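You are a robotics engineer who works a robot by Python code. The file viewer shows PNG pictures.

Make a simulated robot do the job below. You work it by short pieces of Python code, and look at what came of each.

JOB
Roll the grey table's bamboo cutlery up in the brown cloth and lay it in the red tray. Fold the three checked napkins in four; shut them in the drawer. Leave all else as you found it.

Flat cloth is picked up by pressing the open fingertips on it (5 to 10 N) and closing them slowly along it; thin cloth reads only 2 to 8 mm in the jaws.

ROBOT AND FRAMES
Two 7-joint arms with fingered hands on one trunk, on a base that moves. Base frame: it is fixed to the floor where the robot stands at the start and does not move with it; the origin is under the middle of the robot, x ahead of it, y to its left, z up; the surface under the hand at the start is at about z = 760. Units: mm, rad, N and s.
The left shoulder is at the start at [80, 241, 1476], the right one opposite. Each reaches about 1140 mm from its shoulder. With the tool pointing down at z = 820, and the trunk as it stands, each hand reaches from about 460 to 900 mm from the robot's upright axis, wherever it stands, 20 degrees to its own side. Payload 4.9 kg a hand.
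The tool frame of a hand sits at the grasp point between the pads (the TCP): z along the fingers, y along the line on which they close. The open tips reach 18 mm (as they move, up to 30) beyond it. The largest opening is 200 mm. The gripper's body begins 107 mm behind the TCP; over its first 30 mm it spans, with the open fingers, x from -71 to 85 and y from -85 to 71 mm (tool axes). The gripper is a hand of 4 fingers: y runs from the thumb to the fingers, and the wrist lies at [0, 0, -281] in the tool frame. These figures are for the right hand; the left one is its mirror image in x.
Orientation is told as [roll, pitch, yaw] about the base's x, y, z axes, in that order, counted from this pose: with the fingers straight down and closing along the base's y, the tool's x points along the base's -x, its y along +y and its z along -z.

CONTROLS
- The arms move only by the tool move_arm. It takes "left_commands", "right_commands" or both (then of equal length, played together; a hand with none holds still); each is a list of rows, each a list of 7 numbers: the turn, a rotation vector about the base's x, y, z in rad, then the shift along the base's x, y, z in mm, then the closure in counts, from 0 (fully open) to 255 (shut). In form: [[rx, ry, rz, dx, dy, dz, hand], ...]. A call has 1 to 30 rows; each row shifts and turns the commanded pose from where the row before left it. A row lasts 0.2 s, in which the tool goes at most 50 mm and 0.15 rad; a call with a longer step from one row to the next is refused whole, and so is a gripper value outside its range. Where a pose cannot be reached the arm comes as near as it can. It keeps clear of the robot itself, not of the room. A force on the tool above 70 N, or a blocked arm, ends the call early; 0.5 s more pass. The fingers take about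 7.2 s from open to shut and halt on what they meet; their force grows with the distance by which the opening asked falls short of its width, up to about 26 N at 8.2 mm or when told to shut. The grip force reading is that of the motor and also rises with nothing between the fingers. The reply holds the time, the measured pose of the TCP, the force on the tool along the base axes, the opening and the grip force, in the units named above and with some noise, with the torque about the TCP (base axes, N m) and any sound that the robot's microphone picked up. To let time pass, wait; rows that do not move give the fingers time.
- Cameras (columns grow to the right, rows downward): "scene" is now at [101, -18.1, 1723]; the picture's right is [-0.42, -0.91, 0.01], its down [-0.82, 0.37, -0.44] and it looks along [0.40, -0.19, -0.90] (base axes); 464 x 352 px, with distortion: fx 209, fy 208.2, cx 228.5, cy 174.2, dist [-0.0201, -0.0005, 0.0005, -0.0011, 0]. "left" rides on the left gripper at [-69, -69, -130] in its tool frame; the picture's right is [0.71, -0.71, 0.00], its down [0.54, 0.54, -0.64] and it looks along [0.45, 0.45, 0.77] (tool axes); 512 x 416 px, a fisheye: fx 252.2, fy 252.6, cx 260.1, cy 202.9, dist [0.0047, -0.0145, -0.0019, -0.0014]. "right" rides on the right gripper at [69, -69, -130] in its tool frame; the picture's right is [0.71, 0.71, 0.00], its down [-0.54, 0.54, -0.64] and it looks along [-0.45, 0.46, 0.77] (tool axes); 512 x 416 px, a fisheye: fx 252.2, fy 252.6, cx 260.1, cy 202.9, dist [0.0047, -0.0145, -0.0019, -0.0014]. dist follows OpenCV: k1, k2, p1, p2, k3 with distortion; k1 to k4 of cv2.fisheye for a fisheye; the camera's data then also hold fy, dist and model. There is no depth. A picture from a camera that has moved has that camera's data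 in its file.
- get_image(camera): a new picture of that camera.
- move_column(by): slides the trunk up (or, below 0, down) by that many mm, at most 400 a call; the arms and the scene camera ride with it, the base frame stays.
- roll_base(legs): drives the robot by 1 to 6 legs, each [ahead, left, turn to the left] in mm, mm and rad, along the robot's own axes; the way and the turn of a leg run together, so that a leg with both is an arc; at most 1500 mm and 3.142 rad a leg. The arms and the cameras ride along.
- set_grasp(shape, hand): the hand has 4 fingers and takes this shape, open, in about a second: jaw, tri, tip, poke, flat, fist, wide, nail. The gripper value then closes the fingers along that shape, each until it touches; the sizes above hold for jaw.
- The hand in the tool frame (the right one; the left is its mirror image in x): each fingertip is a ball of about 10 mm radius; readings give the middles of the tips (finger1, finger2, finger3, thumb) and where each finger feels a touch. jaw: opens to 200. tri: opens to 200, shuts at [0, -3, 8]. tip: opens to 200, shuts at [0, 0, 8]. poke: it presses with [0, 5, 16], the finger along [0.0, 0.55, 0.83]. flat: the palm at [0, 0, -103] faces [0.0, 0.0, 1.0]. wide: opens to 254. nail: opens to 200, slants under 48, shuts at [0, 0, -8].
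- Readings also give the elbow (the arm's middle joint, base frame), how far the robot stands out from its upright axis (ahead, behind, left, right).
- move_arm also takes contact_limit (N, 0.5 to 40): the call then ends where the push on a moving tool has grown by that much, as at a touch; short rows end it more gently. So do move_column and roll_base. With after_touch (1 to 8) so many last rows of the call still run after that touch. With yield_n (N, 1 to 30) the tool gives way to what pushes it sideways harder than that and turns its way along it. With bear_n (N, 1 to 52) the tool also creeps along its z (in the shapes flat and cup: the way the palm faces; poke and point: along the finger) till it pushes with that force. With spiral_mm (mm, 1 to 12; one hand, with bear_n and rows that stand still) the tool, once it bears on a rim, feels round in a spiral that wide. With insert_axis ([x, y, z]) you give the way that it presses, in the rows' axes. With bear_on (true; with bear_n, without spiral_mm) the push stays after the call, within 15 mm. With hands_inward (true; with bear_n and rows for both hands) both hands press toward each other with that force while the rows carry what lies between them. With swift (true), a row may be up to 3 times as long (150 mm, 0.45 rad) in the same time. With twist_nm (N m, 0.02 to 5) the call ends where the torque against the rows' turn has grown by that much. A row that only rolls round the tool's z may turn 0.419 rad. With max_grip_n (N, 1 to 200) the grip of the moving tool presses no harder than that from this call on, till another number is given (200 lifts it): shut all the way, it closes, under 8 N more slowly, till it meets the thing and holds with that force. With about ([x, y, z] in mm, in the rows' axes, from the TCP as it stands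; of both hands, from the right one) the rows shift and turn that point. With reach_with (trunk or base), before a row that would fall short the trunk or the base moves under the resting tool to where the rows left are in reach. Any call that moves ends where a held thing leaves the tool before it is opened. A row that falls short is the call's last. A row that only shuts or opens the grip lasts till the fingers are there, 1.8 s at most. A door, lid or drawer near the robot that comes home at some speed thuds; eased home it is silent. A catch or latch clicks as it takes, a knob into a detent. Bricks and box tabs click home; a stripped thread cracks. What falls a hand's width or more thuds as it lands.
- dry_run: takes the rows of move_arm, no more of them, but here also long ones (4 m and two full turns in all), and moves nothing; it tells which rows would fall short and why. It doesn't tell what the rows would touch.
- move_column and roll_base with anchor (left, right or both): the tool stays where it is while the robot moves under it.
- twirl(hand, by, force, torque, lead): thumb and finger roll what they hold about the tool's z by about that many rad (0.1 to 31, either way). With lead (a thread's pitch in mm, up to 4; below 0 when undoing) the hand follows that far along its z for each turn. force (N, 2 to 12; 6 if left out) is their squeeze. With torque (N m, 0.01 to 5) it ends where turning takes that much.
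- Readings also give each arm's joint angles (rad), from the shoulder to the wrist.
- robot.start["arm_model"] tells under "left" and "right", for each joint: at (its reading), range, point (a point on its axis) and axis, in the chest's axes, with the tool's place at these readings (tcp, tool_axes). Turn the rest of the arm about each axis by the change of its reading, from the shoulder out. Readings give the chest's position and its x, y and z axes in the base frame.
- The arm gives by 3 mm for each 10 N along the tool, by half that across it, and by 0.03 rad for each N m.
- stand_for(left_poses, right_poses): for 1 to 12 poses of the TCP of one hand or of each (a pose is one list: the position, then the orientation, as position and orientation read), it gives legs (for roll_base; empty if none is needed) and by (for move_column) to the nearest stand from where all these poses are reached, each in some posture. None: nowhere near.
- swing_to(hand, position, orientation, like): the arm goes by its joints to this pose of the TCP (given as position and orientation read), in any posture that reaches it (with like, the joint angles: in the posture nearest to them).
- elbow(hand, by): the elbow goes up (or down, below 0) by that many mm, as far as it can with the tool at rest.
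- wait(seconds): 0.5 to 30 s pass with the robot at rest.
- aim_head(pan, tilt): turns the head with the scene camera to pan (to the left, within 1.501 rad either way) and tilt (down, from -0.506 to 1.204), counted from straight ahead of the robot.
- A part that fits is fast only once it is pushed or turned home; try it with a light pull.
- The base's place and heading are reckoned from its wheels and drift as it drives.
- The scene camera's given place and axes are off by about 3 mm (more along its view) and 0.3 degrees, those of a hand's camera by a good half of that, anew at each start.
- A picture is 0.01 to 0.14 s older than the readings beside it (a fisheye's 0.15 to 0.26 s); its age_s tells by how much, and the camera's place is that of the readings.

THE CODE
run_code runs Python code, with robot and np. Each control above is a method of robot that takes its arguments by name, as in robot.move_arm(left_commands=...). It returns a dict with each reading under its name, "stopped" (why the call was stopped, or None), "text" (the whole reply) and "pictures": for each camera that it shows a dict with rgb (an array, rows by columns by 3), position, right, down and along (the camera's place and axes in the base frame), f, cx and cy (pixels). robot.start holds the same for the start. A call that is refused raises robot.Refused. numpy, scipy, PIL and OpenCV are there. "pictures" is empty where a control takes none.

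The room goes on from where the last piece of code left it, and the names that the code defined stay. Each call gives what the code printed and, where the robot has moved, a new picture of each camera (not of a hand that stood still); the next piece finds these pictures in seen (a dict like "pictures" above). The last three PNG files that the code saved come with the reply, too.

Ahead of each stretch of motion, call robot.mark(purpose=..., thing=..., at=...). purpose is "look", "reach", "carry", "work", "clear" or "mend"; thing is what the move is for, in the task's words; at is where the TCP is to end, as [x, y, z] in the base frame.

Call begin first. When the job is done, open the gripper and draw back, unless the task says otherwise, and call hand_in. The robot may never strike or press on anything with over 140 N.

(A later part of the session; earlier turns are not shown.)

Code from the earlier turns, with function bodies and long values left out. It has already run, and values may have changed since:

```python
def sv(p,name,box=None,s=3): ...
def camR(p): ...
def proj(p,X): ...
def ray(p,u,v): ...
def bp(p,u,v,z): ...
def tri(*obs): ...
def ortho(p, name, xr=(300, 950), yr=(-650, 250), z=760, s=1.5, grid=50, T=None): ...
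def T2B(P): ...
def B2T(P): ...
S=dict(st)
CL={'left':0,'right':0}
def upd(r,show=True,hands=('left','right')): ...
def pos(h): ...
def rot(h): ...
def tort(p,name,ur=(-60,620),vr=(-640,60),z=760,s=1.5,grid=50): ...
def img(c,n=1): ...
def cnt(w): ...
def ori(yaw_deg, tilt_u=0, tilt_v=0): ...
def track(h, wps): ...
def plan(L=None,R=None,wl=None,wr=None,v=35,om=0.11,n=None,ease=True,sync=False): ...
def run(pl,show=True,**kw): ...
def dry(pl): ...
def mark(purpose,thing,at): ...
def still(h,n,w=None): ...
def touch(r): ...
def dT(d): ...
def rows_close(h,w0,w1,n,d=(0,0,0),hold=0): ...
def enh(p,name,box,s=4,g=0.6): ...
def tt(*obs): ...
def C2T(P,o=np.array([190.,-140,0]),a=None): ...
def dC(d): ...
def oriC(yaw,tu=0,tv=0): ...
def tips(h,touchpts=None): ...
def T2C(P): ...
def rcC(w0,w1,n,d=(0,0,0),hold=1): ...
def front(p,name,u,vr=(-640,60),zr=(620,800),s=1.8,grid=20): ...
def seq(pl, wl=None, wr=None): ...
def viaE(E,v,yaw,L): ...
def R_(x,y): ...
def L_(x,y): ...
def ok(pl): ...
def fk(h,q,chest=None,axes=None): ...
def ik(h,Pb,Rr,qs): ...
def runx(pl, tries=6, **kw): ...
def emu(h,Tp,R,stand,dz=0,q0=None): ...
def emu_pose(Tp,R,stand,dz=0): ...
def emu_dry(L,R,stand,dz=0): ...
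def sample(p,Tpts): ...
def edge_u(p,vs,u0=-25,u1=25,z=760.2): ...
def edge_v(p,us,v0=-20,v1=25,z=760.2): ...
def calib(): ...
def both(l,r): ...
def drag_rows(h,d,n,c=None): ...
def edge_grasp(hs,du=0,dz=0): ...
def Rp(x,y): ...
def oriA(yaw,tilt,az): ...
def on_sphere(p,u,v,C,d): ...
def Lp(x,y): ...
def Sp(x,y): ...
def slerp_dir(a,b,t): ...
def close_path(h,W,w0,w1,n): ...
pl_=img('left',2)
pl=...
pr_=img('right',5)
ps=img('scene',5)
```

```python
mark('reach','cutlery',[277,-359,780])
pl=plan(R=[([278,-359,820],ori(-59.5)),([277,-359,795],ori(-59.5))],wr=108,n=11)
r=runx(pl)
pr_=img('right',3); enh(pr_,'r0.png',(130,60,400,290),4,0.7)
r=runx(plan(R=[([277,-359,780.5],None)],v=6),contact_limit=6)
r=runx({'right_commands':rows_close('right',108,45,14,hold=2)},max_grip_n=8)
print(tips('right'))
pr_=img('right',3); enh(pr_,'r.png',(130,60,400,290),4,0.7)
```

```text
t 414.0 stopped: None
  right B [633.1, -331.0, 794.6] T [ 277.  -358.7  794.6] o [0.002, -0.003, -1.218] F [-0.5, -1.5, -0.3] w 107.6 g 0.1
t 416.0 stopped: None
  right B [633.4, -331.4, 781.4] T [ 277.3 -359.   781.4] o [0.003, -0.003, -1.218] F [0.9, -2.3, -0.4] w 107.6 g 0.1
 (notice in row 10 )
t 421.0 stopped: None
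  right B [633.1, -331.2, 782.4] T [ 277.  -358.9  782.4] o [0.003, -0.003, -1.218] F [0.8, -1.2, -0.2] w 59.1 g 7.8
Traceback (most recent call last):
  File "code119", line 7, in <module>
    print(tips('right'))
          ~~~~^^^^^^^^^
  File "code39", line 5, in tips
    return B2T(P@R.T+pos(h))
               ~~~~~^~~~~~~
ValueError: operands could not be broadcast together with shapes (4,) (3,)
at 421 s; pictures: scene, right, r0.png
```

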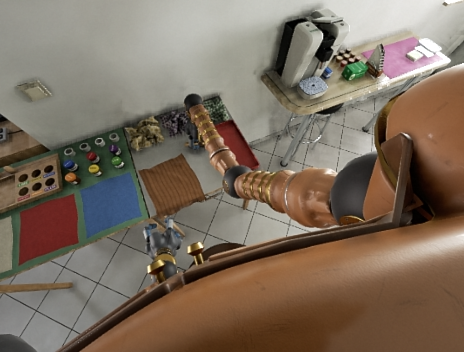

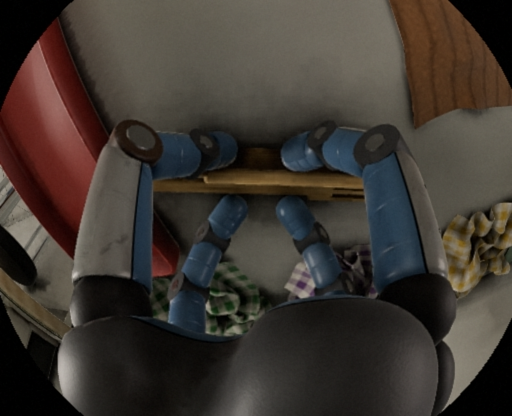

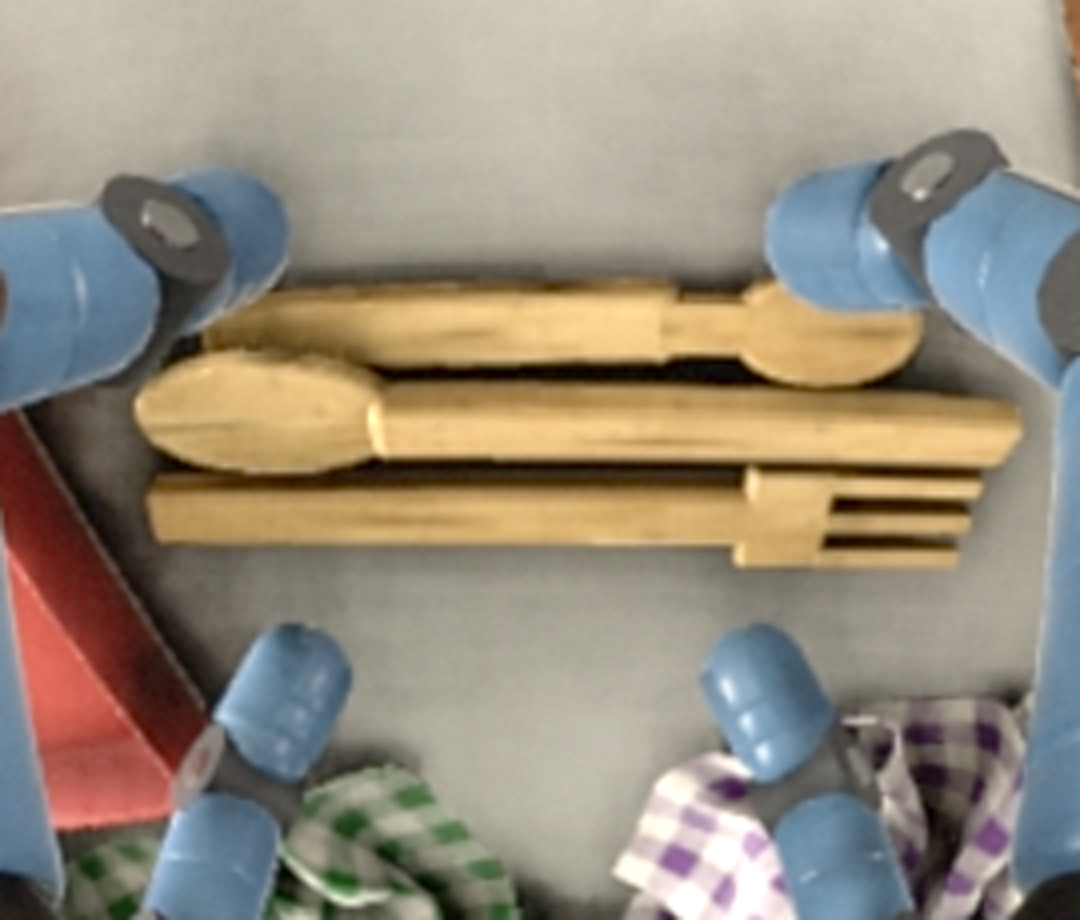

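```python
print(r['text'])
pr_=img('right',4); enh(pr_,'r.png',(130,90,400,270),4,0.6)
```

```text
time: 421.0
left_position: [327.1, 46.0, 789.0]
left_orientation: [0.606, 0.524, -2.367]
left_ft_force: [1.5, -1.5, -3.2]
left_mean force: [1.5, -1.52, -3.2]
left_moment: [0.22, -0.24, 0.39]
left_width: 54.5
left_grasp_force: 0.1
left_shape: jaw
left_fingertips: [[-37.8, 0.4, 7.2], [0.5, 38.2, 7.9], [36.8, -0.7, 8.5], [-0.4, -38.3, 8.1]]
left_joint angles: [-0.141, -0.763, -0.178, 2.108, -0.496, -0.621, -0.279]
left_elbow: [-228.0, 258.0, 1119.0]
right_position: [633.1, -331.2, 782.4]
right_orientation: [0.003, -0.003, -1.218]
right_ft_force: [0.8, -1.2, -0.2]
right_mean force: [0.81, -1.23, -0.09]
right_moment: [0.25, 0.27, -0.17]
right_width: 59.1
right_grasp_force: 7.8
right_shape: jaw
right_fingertips: [[30.8, -0.4, 4.7], [-1.0, 29.7, 4.7], [-28.7, 1.5, 4.4], [-0.4, -35.7, 5.6]]
right_touch: [[27.6, 4.9, 14.4], [5.0, 25.4, 14.6], -, [-4.3, -31.9, 12.9]]
right_joint angles: [-0.318, 0.508, 0.354, 1.117, -0.168, -1.583, -0.52]
right_elbow: [211.0, -272.0, 1098.0]
right joints allow a turn about the tool's z of: [3.84, -2.618]
trunk travel left (down, up): [-488.0, 352.0]
robot x, y, heading: [-81.0, -45.1, -0.169]
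stands out: [830.0, 300.0, 350.0, 330.0]
chest position: [-62.3, -39.5, 1471.1]
chest axes: [[0.9859, -0.1668, -0.0103], [0.1668, 0.986, -0.0054], [0.0111, 0.0036, 0.9999]]
head pan, tilt: [-0.433, 1.108]
at 421 s; pictures: r.png
```

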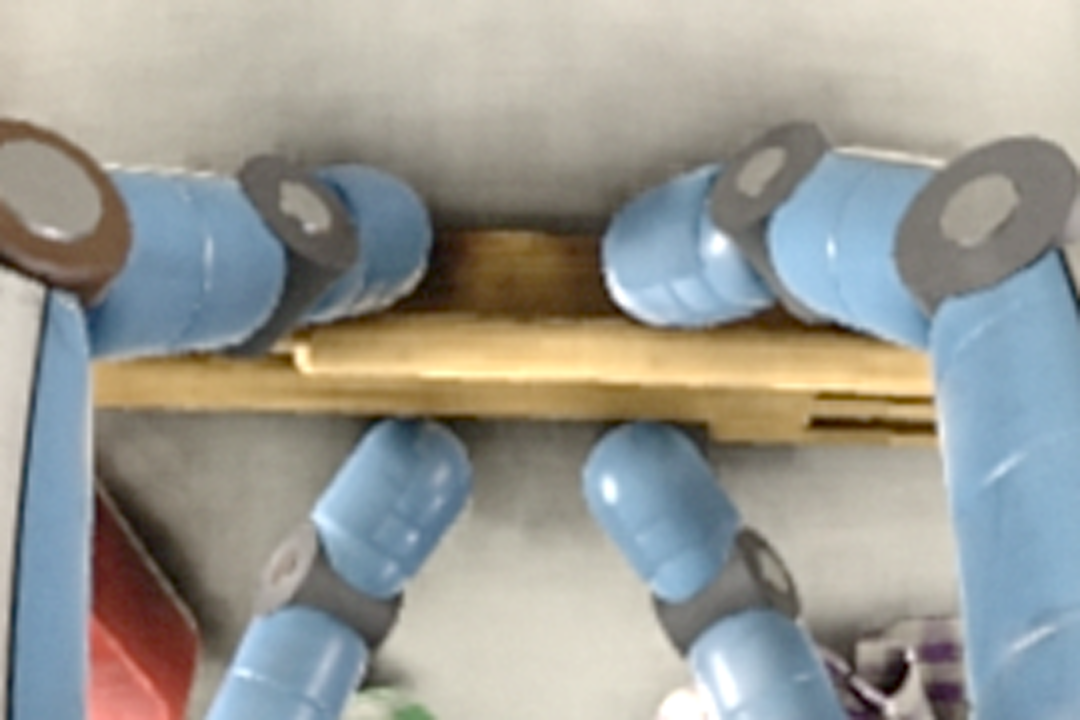

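```python
r=runx({'right_commands':rows_close('right',59,72,4,hold=1)})
r=runx(still('right',3),bear_n=4)
print(S['right_fingertips'])
r=runx({'right_commands':rows_close('right',72,40,9,hold=1)},max_grip_n=4,bear_n=4)
print(S['right_fingertips'],r.get('right_touch'))
pr_=img('right',3); enh(pr_,'r0.png',(130,90,400,270),4,0.6)
mark('carry','cutlery',[277,-359,797])
p=B2T(pos('right'))
r=runx(plan(R=[([p[0],p[1],797],None)],v=6))
print(S['right_fingertips'],r.get('right_touch'))
pr_=img('right',3); enh(pr_,'r.png',(130,90,400,270),4,0.6)
```

```text
t 422.6 stopped: None
  right B [633.1, -331.2, 782.3] T [ 277.  -358.9  782.3] o [0.003, -0.003, -1.218] F [0.9, -1.2, -0.2] w 71.9 g 0.0
t 423.6 stopped: None
  right B [632.9, -331.1, 779.4] T [ 276.8 -358.8  779.4] o [0.003, -0.003, -1.218] F [0.3, -1.0, 4.2] w 72.3 g 0.0
[[45.2, -0.4, 8.1], [0.3, 45.2, 7.9], [-46.0, 0.5, 8.0], [-0.3, -46.7, 7.2]]
 (notice in row 3 )
 (notice in row 3 )
t 428.1 stopped: None
  right B [631.4, -331.1, 778.0] T [ 275.3 -359.1  778. ] o [-0.007, -0.003, -1.216] F [1.0, -2.5, 4.5] w 47.5 g 3.9
[[30.5, -0.4, 6.1], [-1.5, 29.3, 6.3], [-29.4, -0.4, 6.7], [0.3, -31.8, 7.2]] [[22.0, 1.8, 8.7], [5.1, 22.9, 9.2], [-23.0, -6.0, 10.1], [0.9, -32.4, 17.3]]
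 (notice in row 5 )
t 429.7 stopped: None
  right B [631.2, -330.8, 792.4] T [ 275.1 -358.8  792.4] o [-0.004, -0.004, -1.218] F [2.8, -2.1, -1.6] w 38.9 g 0.0
[[30.5, -0.3, 9.0], [0.7, 29.9, 8.0], [-30.0, -0.5, 7.6], [0.0, -29.1, 8.8]] None
at 430 s; pictures: scene, right, r0.png, r.png
```

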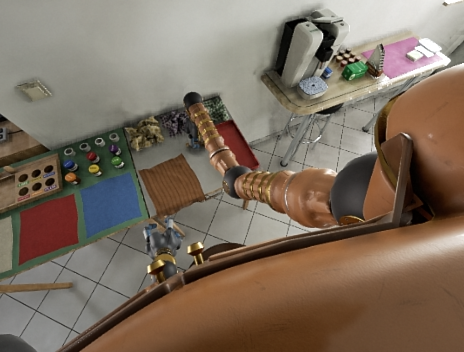

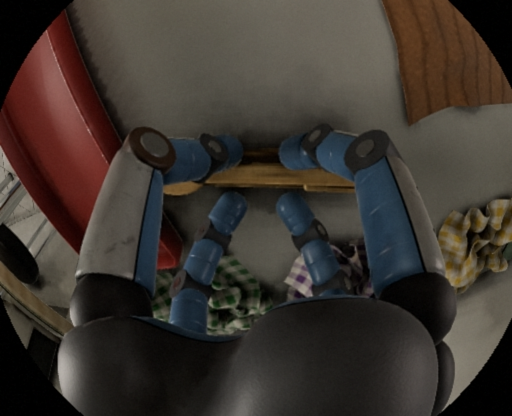

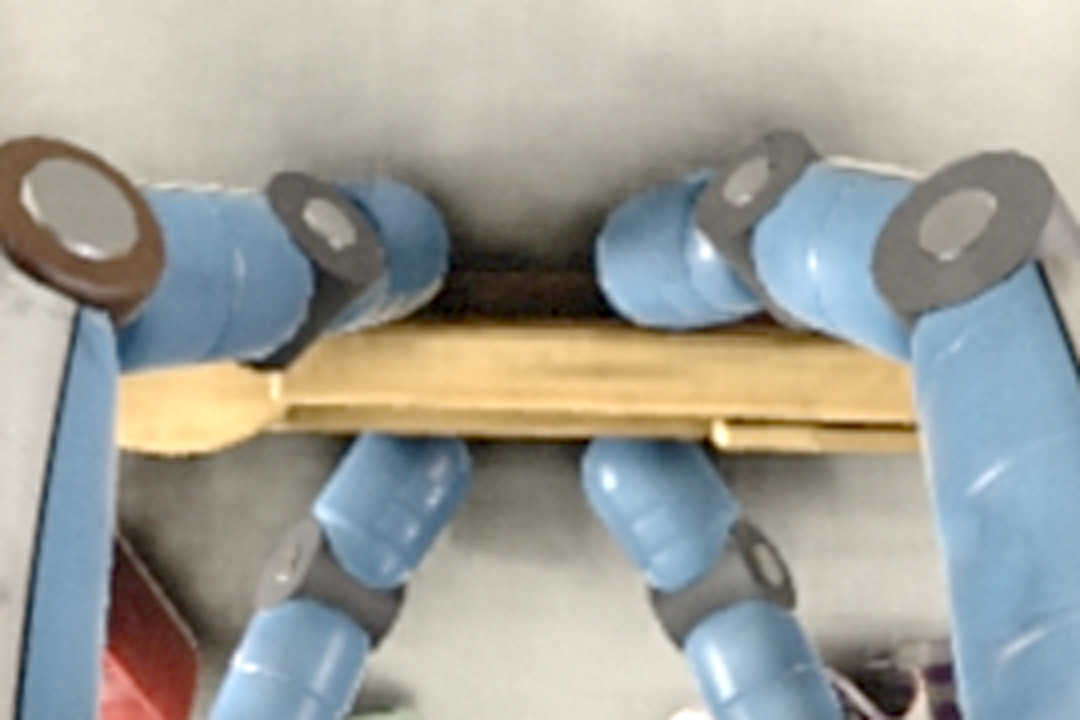

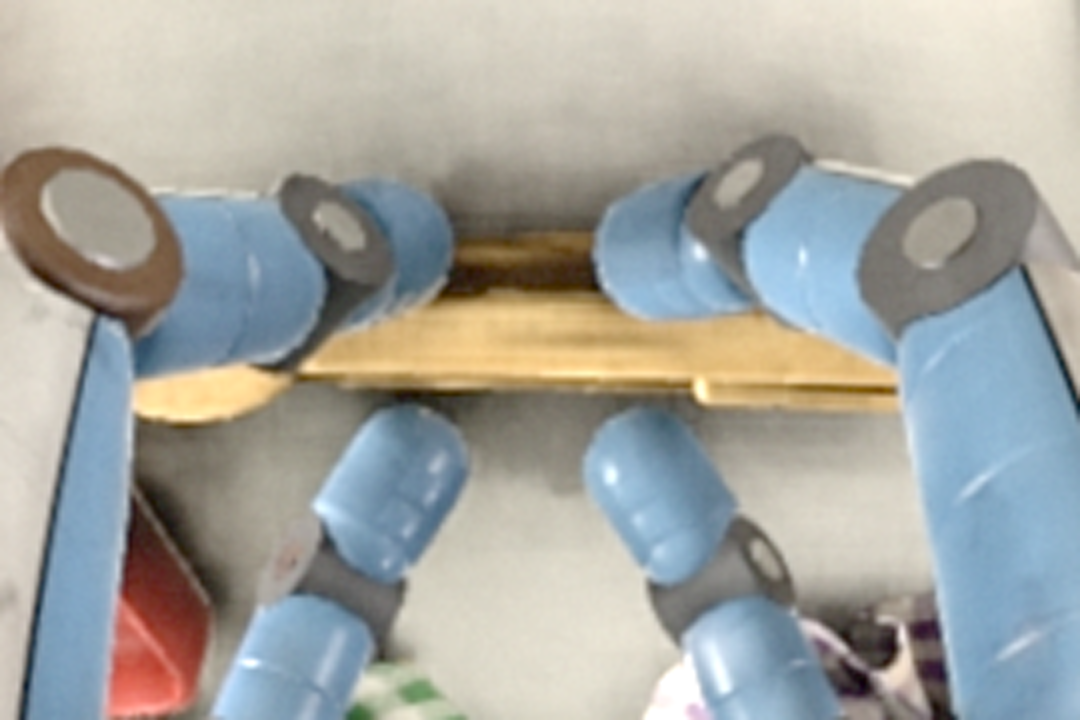

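```python
mark('mend','cutlery',[275,-359,779])
r=runx(plan(R=[([275,-359,790],None),([275,-359,781],None)],wr=60,n=5))
r=runx(still('right',2),bear_n=4)
r=runx({'right_commands':rows_close('right',60,0,8,hold=1)},max_grip_n=5,bear_n=4)
print(S['right_fingertips'],r.get('right_touch'))
mark('carry','cutlery',[275,-359,797])
p=B2T(pos('right'))
r=runx(plan(R=[([p[0],p[1],795],None)],v=6))
print(S['right_fingertips'],r.get('right_touch'))
pr_=img('right',3); enh(pr_,'r.png',(130,90,400,270),4,0.6)
```

```text
t 431.2 stopped: None
  right B [632.5, -330.9, 785.9] T [ 276.4 -358.7  785.9] o [0.009, -0.005, -1.218] F [2.0, -1.5, 9.1] w 58.4 g 0.1
t 432.0 stopped: None
  right B [631.4, -331.4, 787.7] T [ 275.4 -359.4  787.7] o [0.007, -0.004, -1.218] F [0.1, -2.0, 8.7] w 57.8 g 0.1
t 460.2 stopped: None
  right B [631.5, -331.1, 785.0] T [ 275.4 -359.   785. ] o [-0.002, -0.007, -1.216] F [0.9, -1.6, 3.8] w 40.3 g 5.8
[[24.0, -0.7, 5.8], [0.0, 22.8, 5.0], [-22.7, 1.4, 5.4], [0.4, -26.1, 5.6]] [[20.9, 5.5, 15.8], [4.7, 20.4, 15.8], [-20.1, 0.7, 15.7], None]
t 461.9 stopped: None
  right B [630.5, -330.9, 793.6] T [ 274.4 -359.   793.6] o [-0.003, -0.004, -1.218] F [1.2, -0.5, 0.5] w 25.7 g 0.1
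[[22.0, -0.3, 7.3], [0.4, 22.7, 7.8], [-23.3, 0.0, 7.6], [-0.2, -22.7, 8.8]] None
at 462 s; pictures: scene, right, r.png
```

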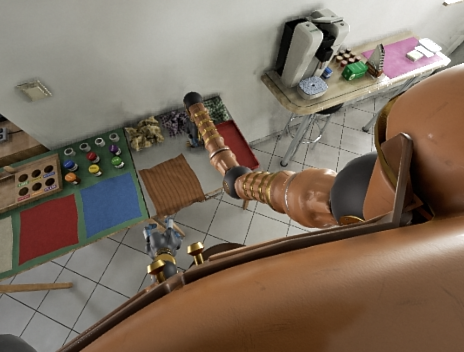

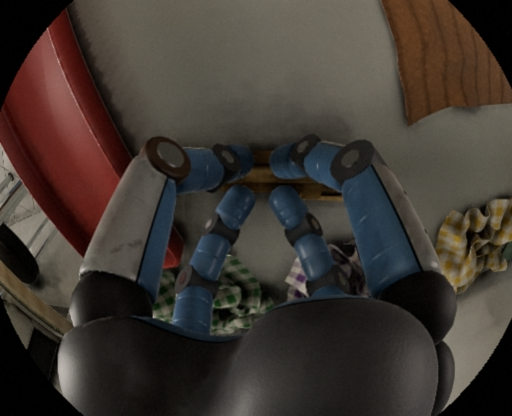

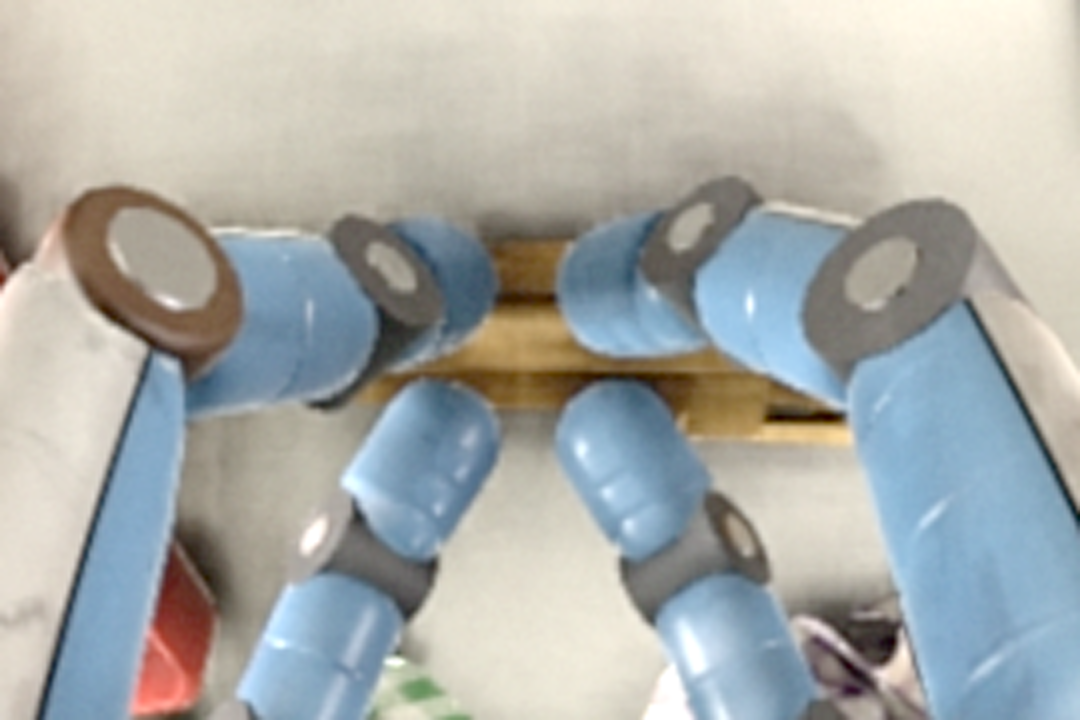

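```python
r=runx(plan(R=[([276,-356,800],None)],wr=88,n=12),max_grip_n=12)
pr_=img('right',4)
tort(pr_,'o2.png',(220,340),(-450,-250),768,5,20)
print(S['right_width'])
```

```text
t 465.5 stopped: None
  right B [632.9, -327.8, 800.1] T [ 276.2 -355.6  800.1] o [-0.003, -0.004, -1.218] F [1.7, -1.1, -0.2] w 87.5 g 0.1
87.5
at 466 s; pictures: scene, right, o2.png
```

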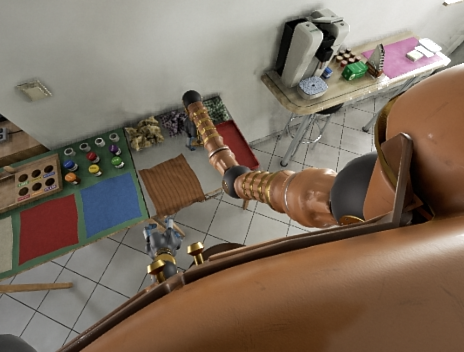

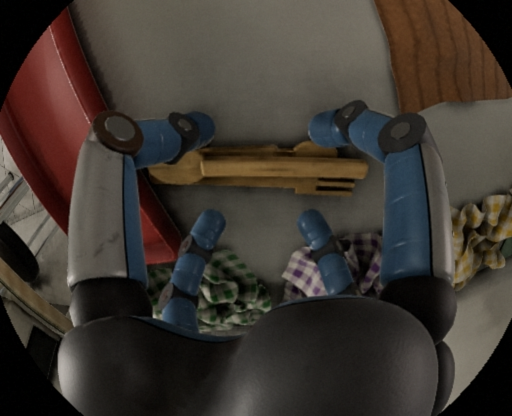

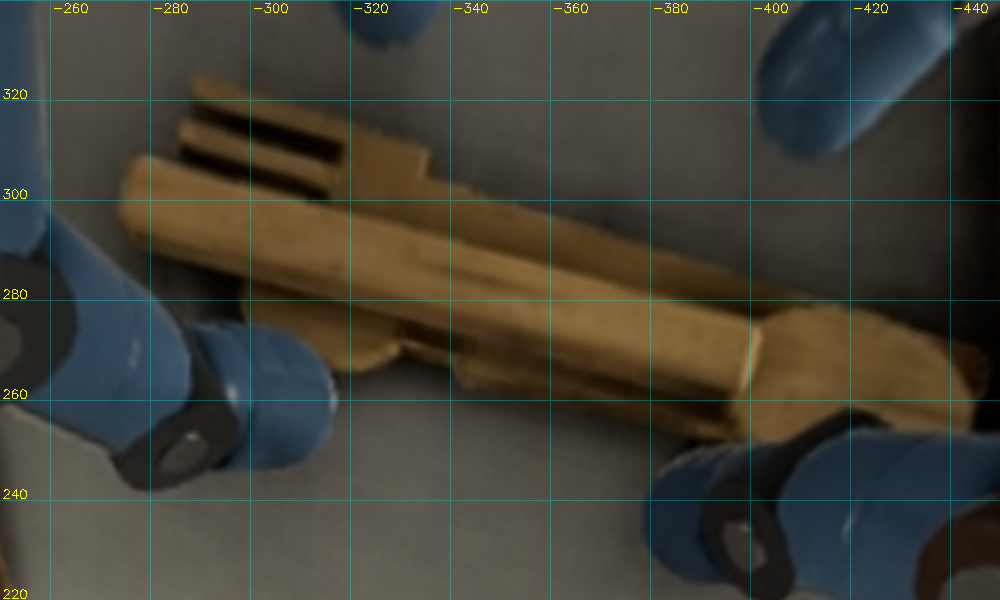

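```python
mark('reach','cutlery',[278,-362,779])
r=runx(plan(R=[([278,-362,790],None),([278,-362,780.5],None)],n=4))
r=runx(still('right',2),bear_n=5)
r=run({'right_commands':rows_close('right',88,62,4)},bear_n=5)
r=runx({'right_commands':[[0,0,0,0,0,0,255]]},max_grip_n=6,bear_n=5)
print(S['right_fingertips'],r.get('right_touch'))
pr_=img('right',2); enh(pr_,'r0.png',(130,90,400,270),4,0.6)
```

```text
t 466.8 stopped: None
  right B [633.7, -334.7, 780.3] T [ 278.2 -362.2  780.3] o [-0.003, -0.004, -1.218] F [0.3, -0.7, -1.5] w 87.5 g 0.0
t 467.7 stopped: None
  right B [634.2, -334.5, 779.3] T [ 278.7 -361.9  779.3] o [0.0, -0.004, -1.217] F [-0.8, -0.5, 6.1] w 87.5 g 0.1
t 469.4 stopped: None
  right B [634.4, -334.4, 777.2] T [ 278.8 -361.8  777.2] o [-0.005, -0.004, -1.217] F [-0.1, -0.6, 6.1] w 60.1 g 1.6
t 470.1 stopped: None
  right B [634.2, -334.4, 777.7] T [ 278.6 -361.8  777.7] o [-0.005, -0.004, -1.217] F [-0.7, -0.6, 7.4] w 56.8 g 5.8
[[35.1, -0.8, 5.9], [-1.0, 33.3, 6.2], [-31.8, 1.2, 5.9], [-0.6, -36.2, 7.7]] [[29.6, 3.9, 11.0], [3.7, 29.0, 10.9], [-26.5, -4.6, 9.4], [0.0, -35.9, 16.1]]
at 470 s; pictures: scene, right, r0.png
```

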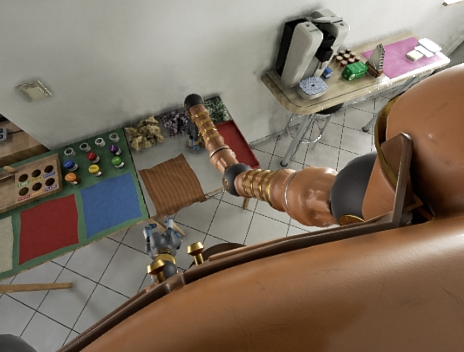

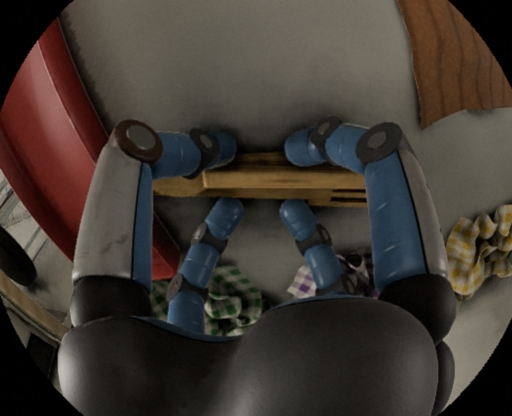

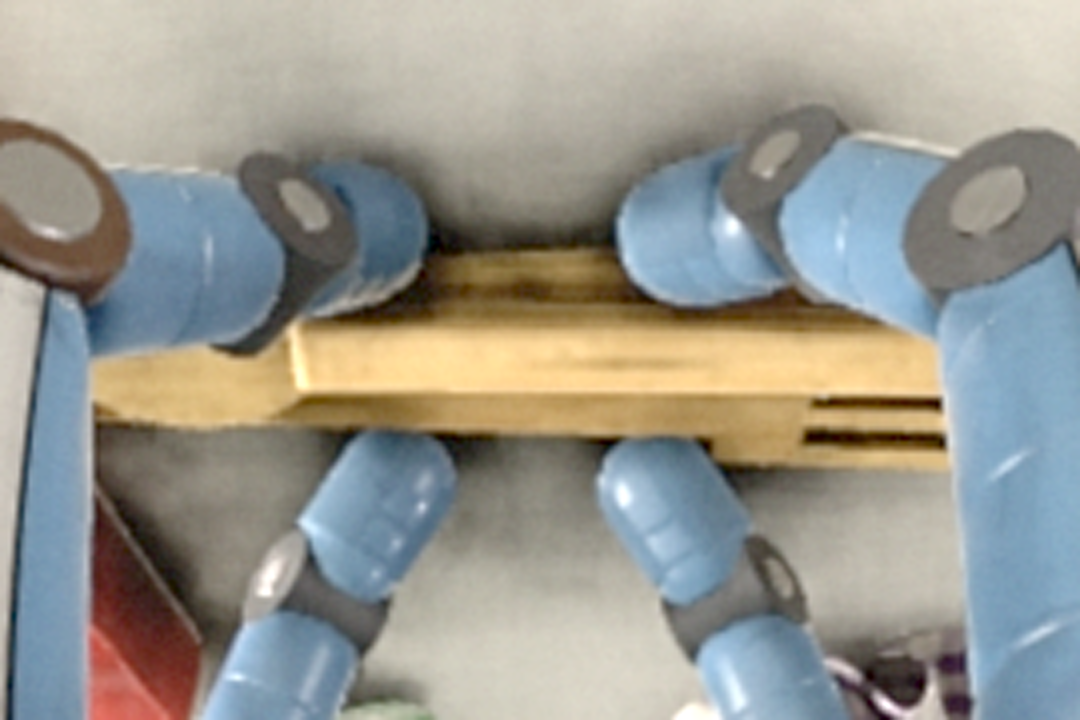

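```python
mark('carry','cutlery',[278,-362,792])
r=runx(plan(R=[([278.5,-362,792],None)],n=6))
print(S['right_fingertips'],r.get('right_touch'))
pr_=img('right',2); enh(pr_,'r0.png',(130,90,400,270),4,0.6)
```

```text
(notice in row 6 )
t 472.0 stopped: None
  right B [633.7, -335.0, 787.0] T [ 278.3 -362.5  787. ] o [-0.003, -0.004, -1.218] F [-0.5, 0.7, -1.5] w 53.5 g 6.2
[[33.2, -0.8, 6.1], [-1.9, 30.1, 5.8], [-27.5, -0.4, 4.7], [-0.4, -32.2, 7.1]] [[30.1, 5.2, 15.6], [3.8, 26.9, 16.6], None, None]
at 474 s; pictures: scene, right, r0.png
```

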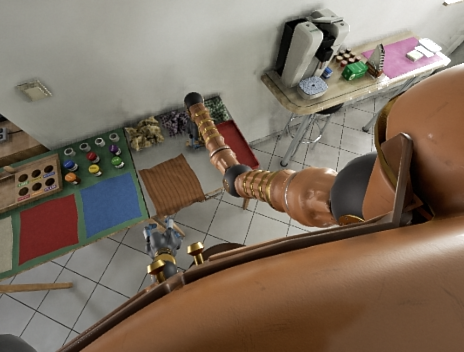

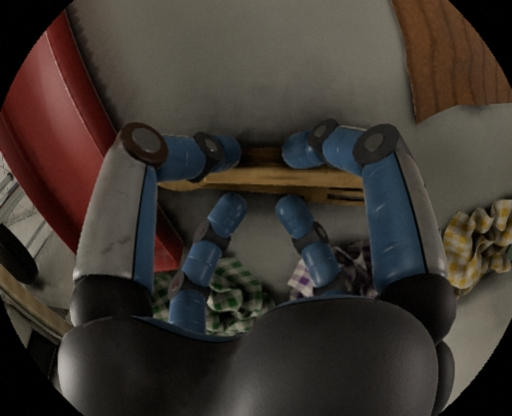

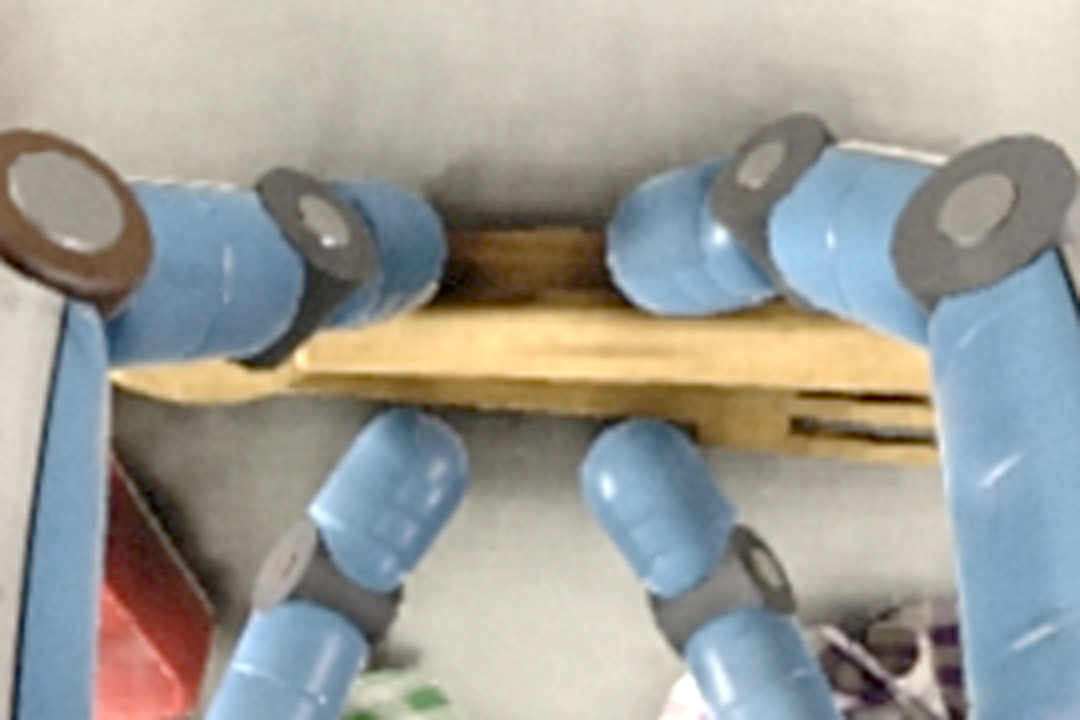

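```python
mark('carry','cutlery',[297,-289,784])
r=runx({'right_commands':[[0,0,0,0,0,0,cnt(48)]]*2},bear_n=4,max_grip_n=12)
r=runx({'right_commands':drag_rows('right',(19,73,0),8,cnt(48))},bear_n=4)
mark('reach','big spoon',[297,-292,830])
p=B2T(pos('right'))
r=runx(plan(R=[([p[0],p[1],812],None),([p[0]-3,p[1],850],ori(-80))],wr=66,v=16))
pr_=img('right',3)
tort(pr_,'o2.png',(230,360),(-400,-180),768,4.5,20)
r=robot.set_grasp(shape='nail',hand='right'); upd(r); CL['right']=0
print(S['right_fingertips'],S['right_width'])
```

```text
t 475.7 stopped: None
  right B [633.6, -334.8, 782.7] T [ 278.1 -362.3  782.7] o [-0.003, -0.004, -1.217] F [0.5, 0.5, 3.6] w 52.5 g 12.2
t 477.8 stopped: None
  right B [665.1, -266.4, 782.4] T [ 297.4 -289.5  782.4] o [-0.003, -0.005, -1.218] F [1.7, -3.4, 3.4] w 52.5 g 12.1
t 479.8 stopped: None
  right B [661.4, -265.0, 847.8] T [ 293.5 -288.8  847.8] o [0.0, 0.002, -1.567] F [0.3, -0.4, -1.4] w 66.7 g 0.0
t 480.7 stopped: None
  left B [326.8, 45.6, 789.5] T [-89.6 -40.4 789.5] o [0.606, 0.524, -2.367] F [1.6, -0.7, -3.3] w 54.5 g 0.0
  right B [661.5, -265.1, 847.8] T [ 293.6 -288.9  847.8] o [-0.002, 0.002, -1.567] F [0.4, -0.3, -1.3] w 190.7 g 0.1
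[[143.2, 0.5, -9.6], [-0.4, 109.6, 9.4], [-142.2, -0.6, -9.9], [0.7, -108.1, 9.1]] 190.7
at 481 s; pictures: scene, right, o2.png
```

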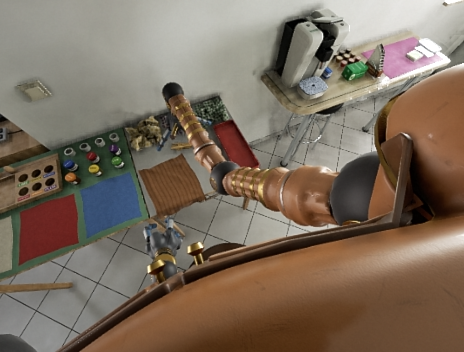

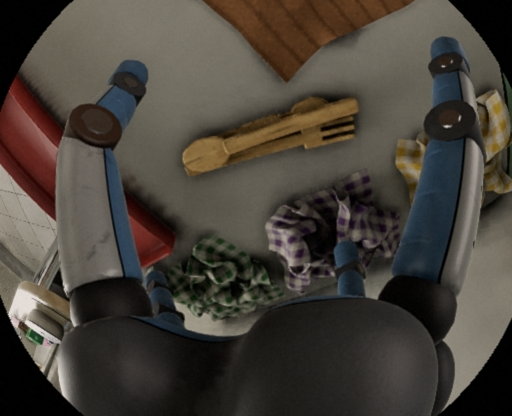

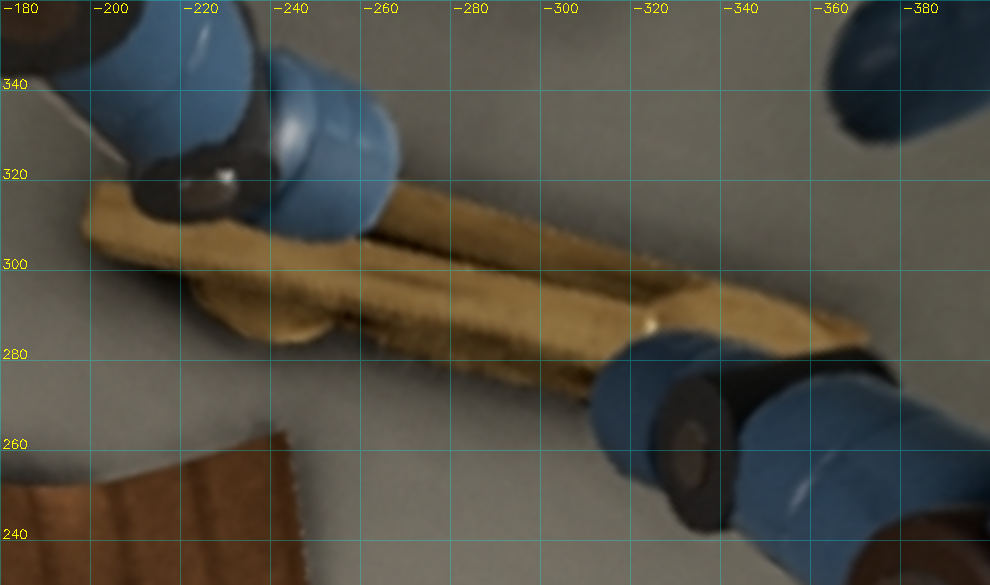

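```python
pa=img('right',5)
tort(pa,'o.png',(240,360),(-400,-180),773,4.5,20)
pl=plan(R=[([292,-285,815],ori(-102))],wr=26,n=28)
r=runx(pl)
print(S['right_fingertips'],S['right_width'])
pb=img('right',5)
tort(pb,'o2.png',(240,360),(-400,-180),773,4.5,20)
enh(pb,'r.png',(130,40,400,270),4,0.6)
```

```text
t 486.7 stopped: None
  right B [661.7, -260.2, 813.5] T [ 293.  -284.   813.5] o [-0.002, -0.003, -1.948] F [0.7, -1.7, -2.0] w 25.1 g 0.2
[[145.8, 0.1, -12.7], [-0.1, 22.5, -6.8], [-145.9, 0.0, -13.5], [-0.5, -23.1, -7.4]] 25.1
at 487 s; pictures: scene, right, o.png, o2.png, r.png
```

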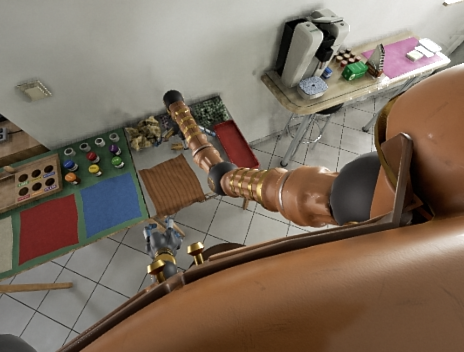

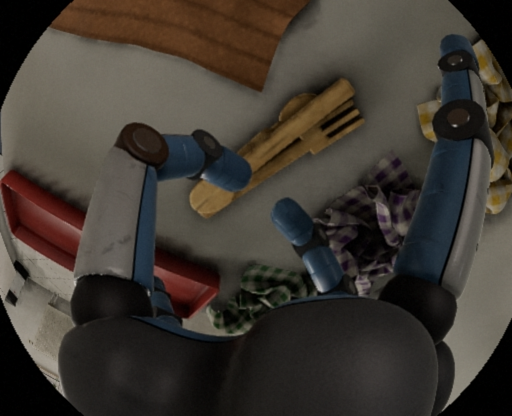

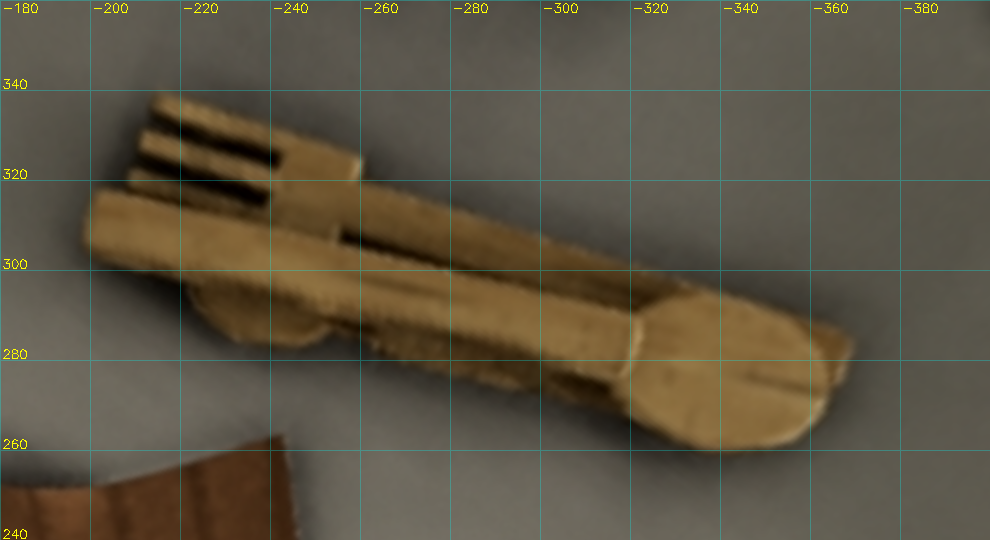

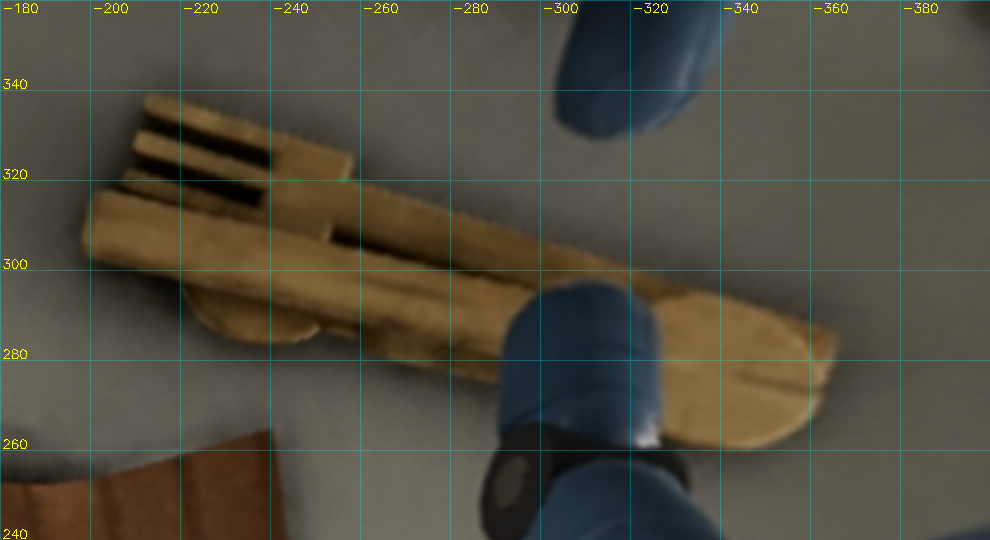

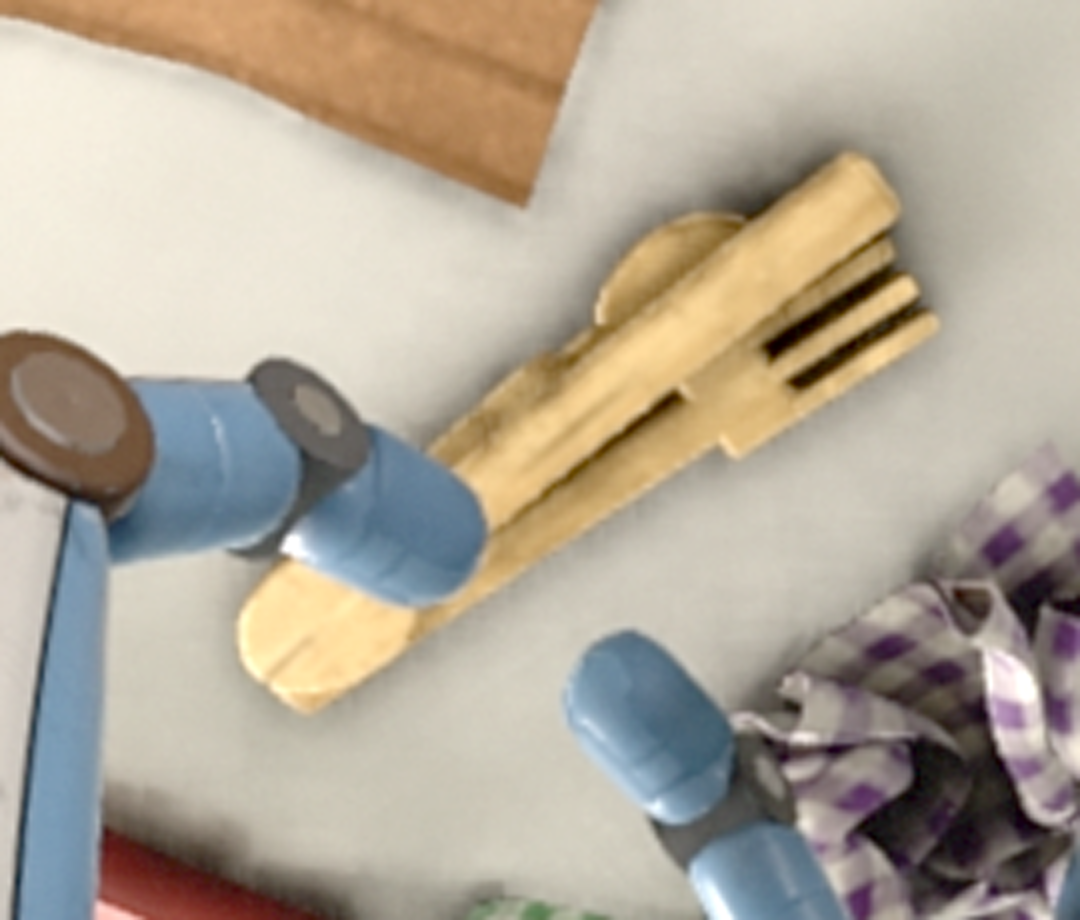

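```python
def nail_pick(u,v,zs,yaw,lift=4):
    r=runx(plan(R=[([u,v,zs+14],ori(yaw)),([u,v,zs+5],ori(yaw))],v=14))
    r=runx(still('right',3),bear_n=3)
    r=runx({'right_commands':[[0,0,0,0,0,0,255]]*2},max_grip_n=5,bear_n=3)
    print(S['right_fingertips'],r.get('right_touch'))
    r=runx({'right_commands':[[0,0,0,0,0,8,255]]*lift})
    print(S['right_fingertips'],r.get('right_touch'))
    return r
mark('reach','big spoon',[290.5,-283,772])
r=nail_pick(290.5,-283,772,-102)
pb=img('right',3); enh(pb,'r.png',(130,40,400,270),4,0.6)
```

```text
t 488.2 stopped: None
  right B [659.3, -259.2, 776.8] T [ 290.4 -283.4  776.8] o [0.004, 0.0, -1.955] F [1.0, -0.5, -1.0] w 25.1 g 0.0
t 489.1 stopped: None
  right B [659.9, -259.6, 772.6] T [ 291.1 -283.7  772.6] o [0.005, 0.0, -1.955] F [1.2, -1.0, -0.4] w 25.1 g 0.0
t 491.2 stopped: None
  right B [659.8, -259.2, 772.1] T [ 290.9 -283.4  772.1] o [0.005, 0.0, -1.955] F [1.0, -1.2, 3.7] w 8.2 g 4.8
[[121.5, -0.2, 3.0], [-1.0, 13.9, -6.7], [-122.3, 0.0, 2.7], [-0.3, -14.2, -7.9]] [[122.2, 0.0, 11.7], [0.5, 7.0, -6.6], [-121.8, 0.3, 12.0], [0.0, -6.9, -5.6]]
t 492.5 stopped: None
  right B [659.1, -259.2, 802.5] T [ 290.2 -283.5  802.5] o [0.005, 0.0, -1.955] F [0.8, -1.3, -1.0] w 7.3 g 5.2
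[[121.2, 0.5, 4.0], [-0.2, 13.5, -8.3], [-120.6, 0.4, 3.9], [-0.3, -14.2, -7.9]] [None, [0.2, 6.6, 0.4], None, [0.0, -7.6, 1.5]]
at 492 s; pictures: scene, right, r.png
```

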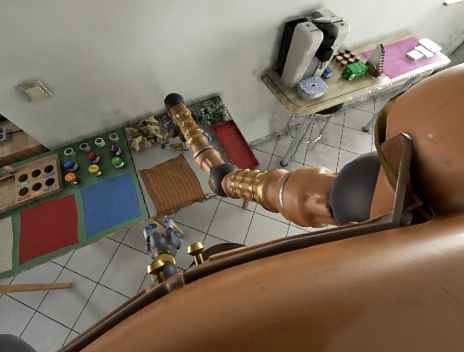

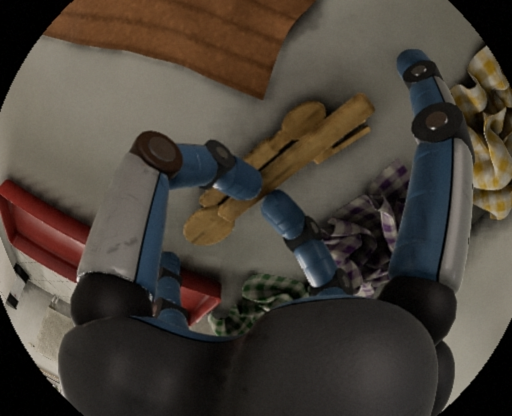

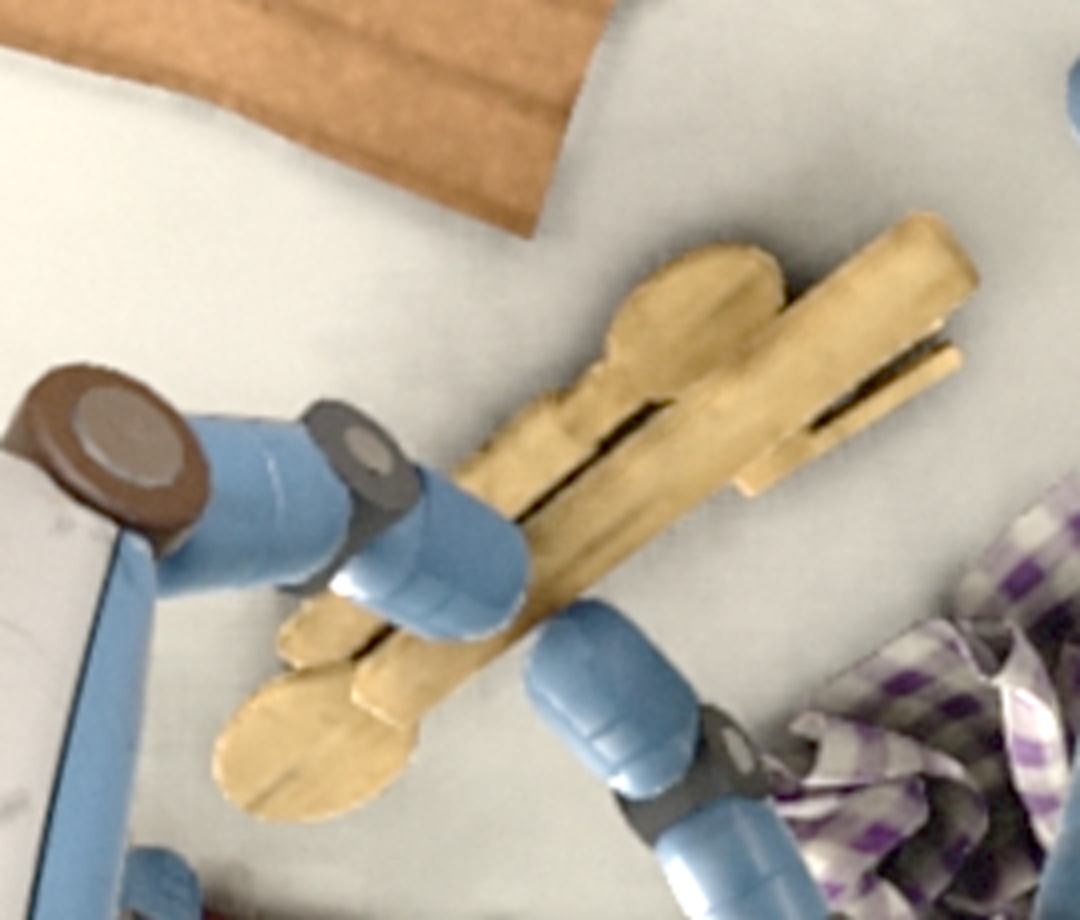

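```python
def nail_place(u,v,z,yaw):
    p=B2T(pos('right'))
    pl=plan(R=[([p[0]*0.7+u*0.3,p[1]*0.7+v*0.3,815],ori(-98)),([u+10,v-6,808],ori(yaw)),([u,v,z],ori(yaw))],v=20)
    r=runx(pl)
    r=runx({'right_commands':[[0,0,0,0,0,0,cnt(26)]]},max_grip_n=12)
    return r
mark('carry','big spoon',[54,-150,776])
r=nail_place(54,-150,776,-90)
mark('reach','fork',[305,-290,770])
pl=plan(R=[([54,-150,805],None),([160,-210,825],ori(-97)),([295,-288,815],ori(-106))],v=24)
r=runx(pl)
pb=img('right',4); ps=img('scene',4)
tort(pb,'o2.png',(240,360),(-400,-180),766,4.5,20)
tort(ps,'o.png',(-60,300),(-320,20),765,2.6,50)
```

```text
t 496.9 stopped: None
  right B [449.6, -86.8, 776.3] T [  54.2 -149.7  776.3] o [-0.005, -0.003, -1.747] F [-0.4, -0.6, -0.2] w 7.3 g 5.1
t 497.9 stopped: None
  right B [449.7, -86.8, 776.4] T [  54.3 -149.7  776.4] o [-0.005, -0.003, -1.747] F [-0.3, -0.4, 0.0] w 25.1 g 0.1
t 501.9 stopped: None
  right B [663.2, -263.8, 814.9] T [ 295.1 -287.3  814.9] o [0.002, 0.0, -2.021] F [1.5, -1.8, -1.3] w 25.4 g 0.0
at 502 s; pictures: scene, right, o2.png, o.png
```

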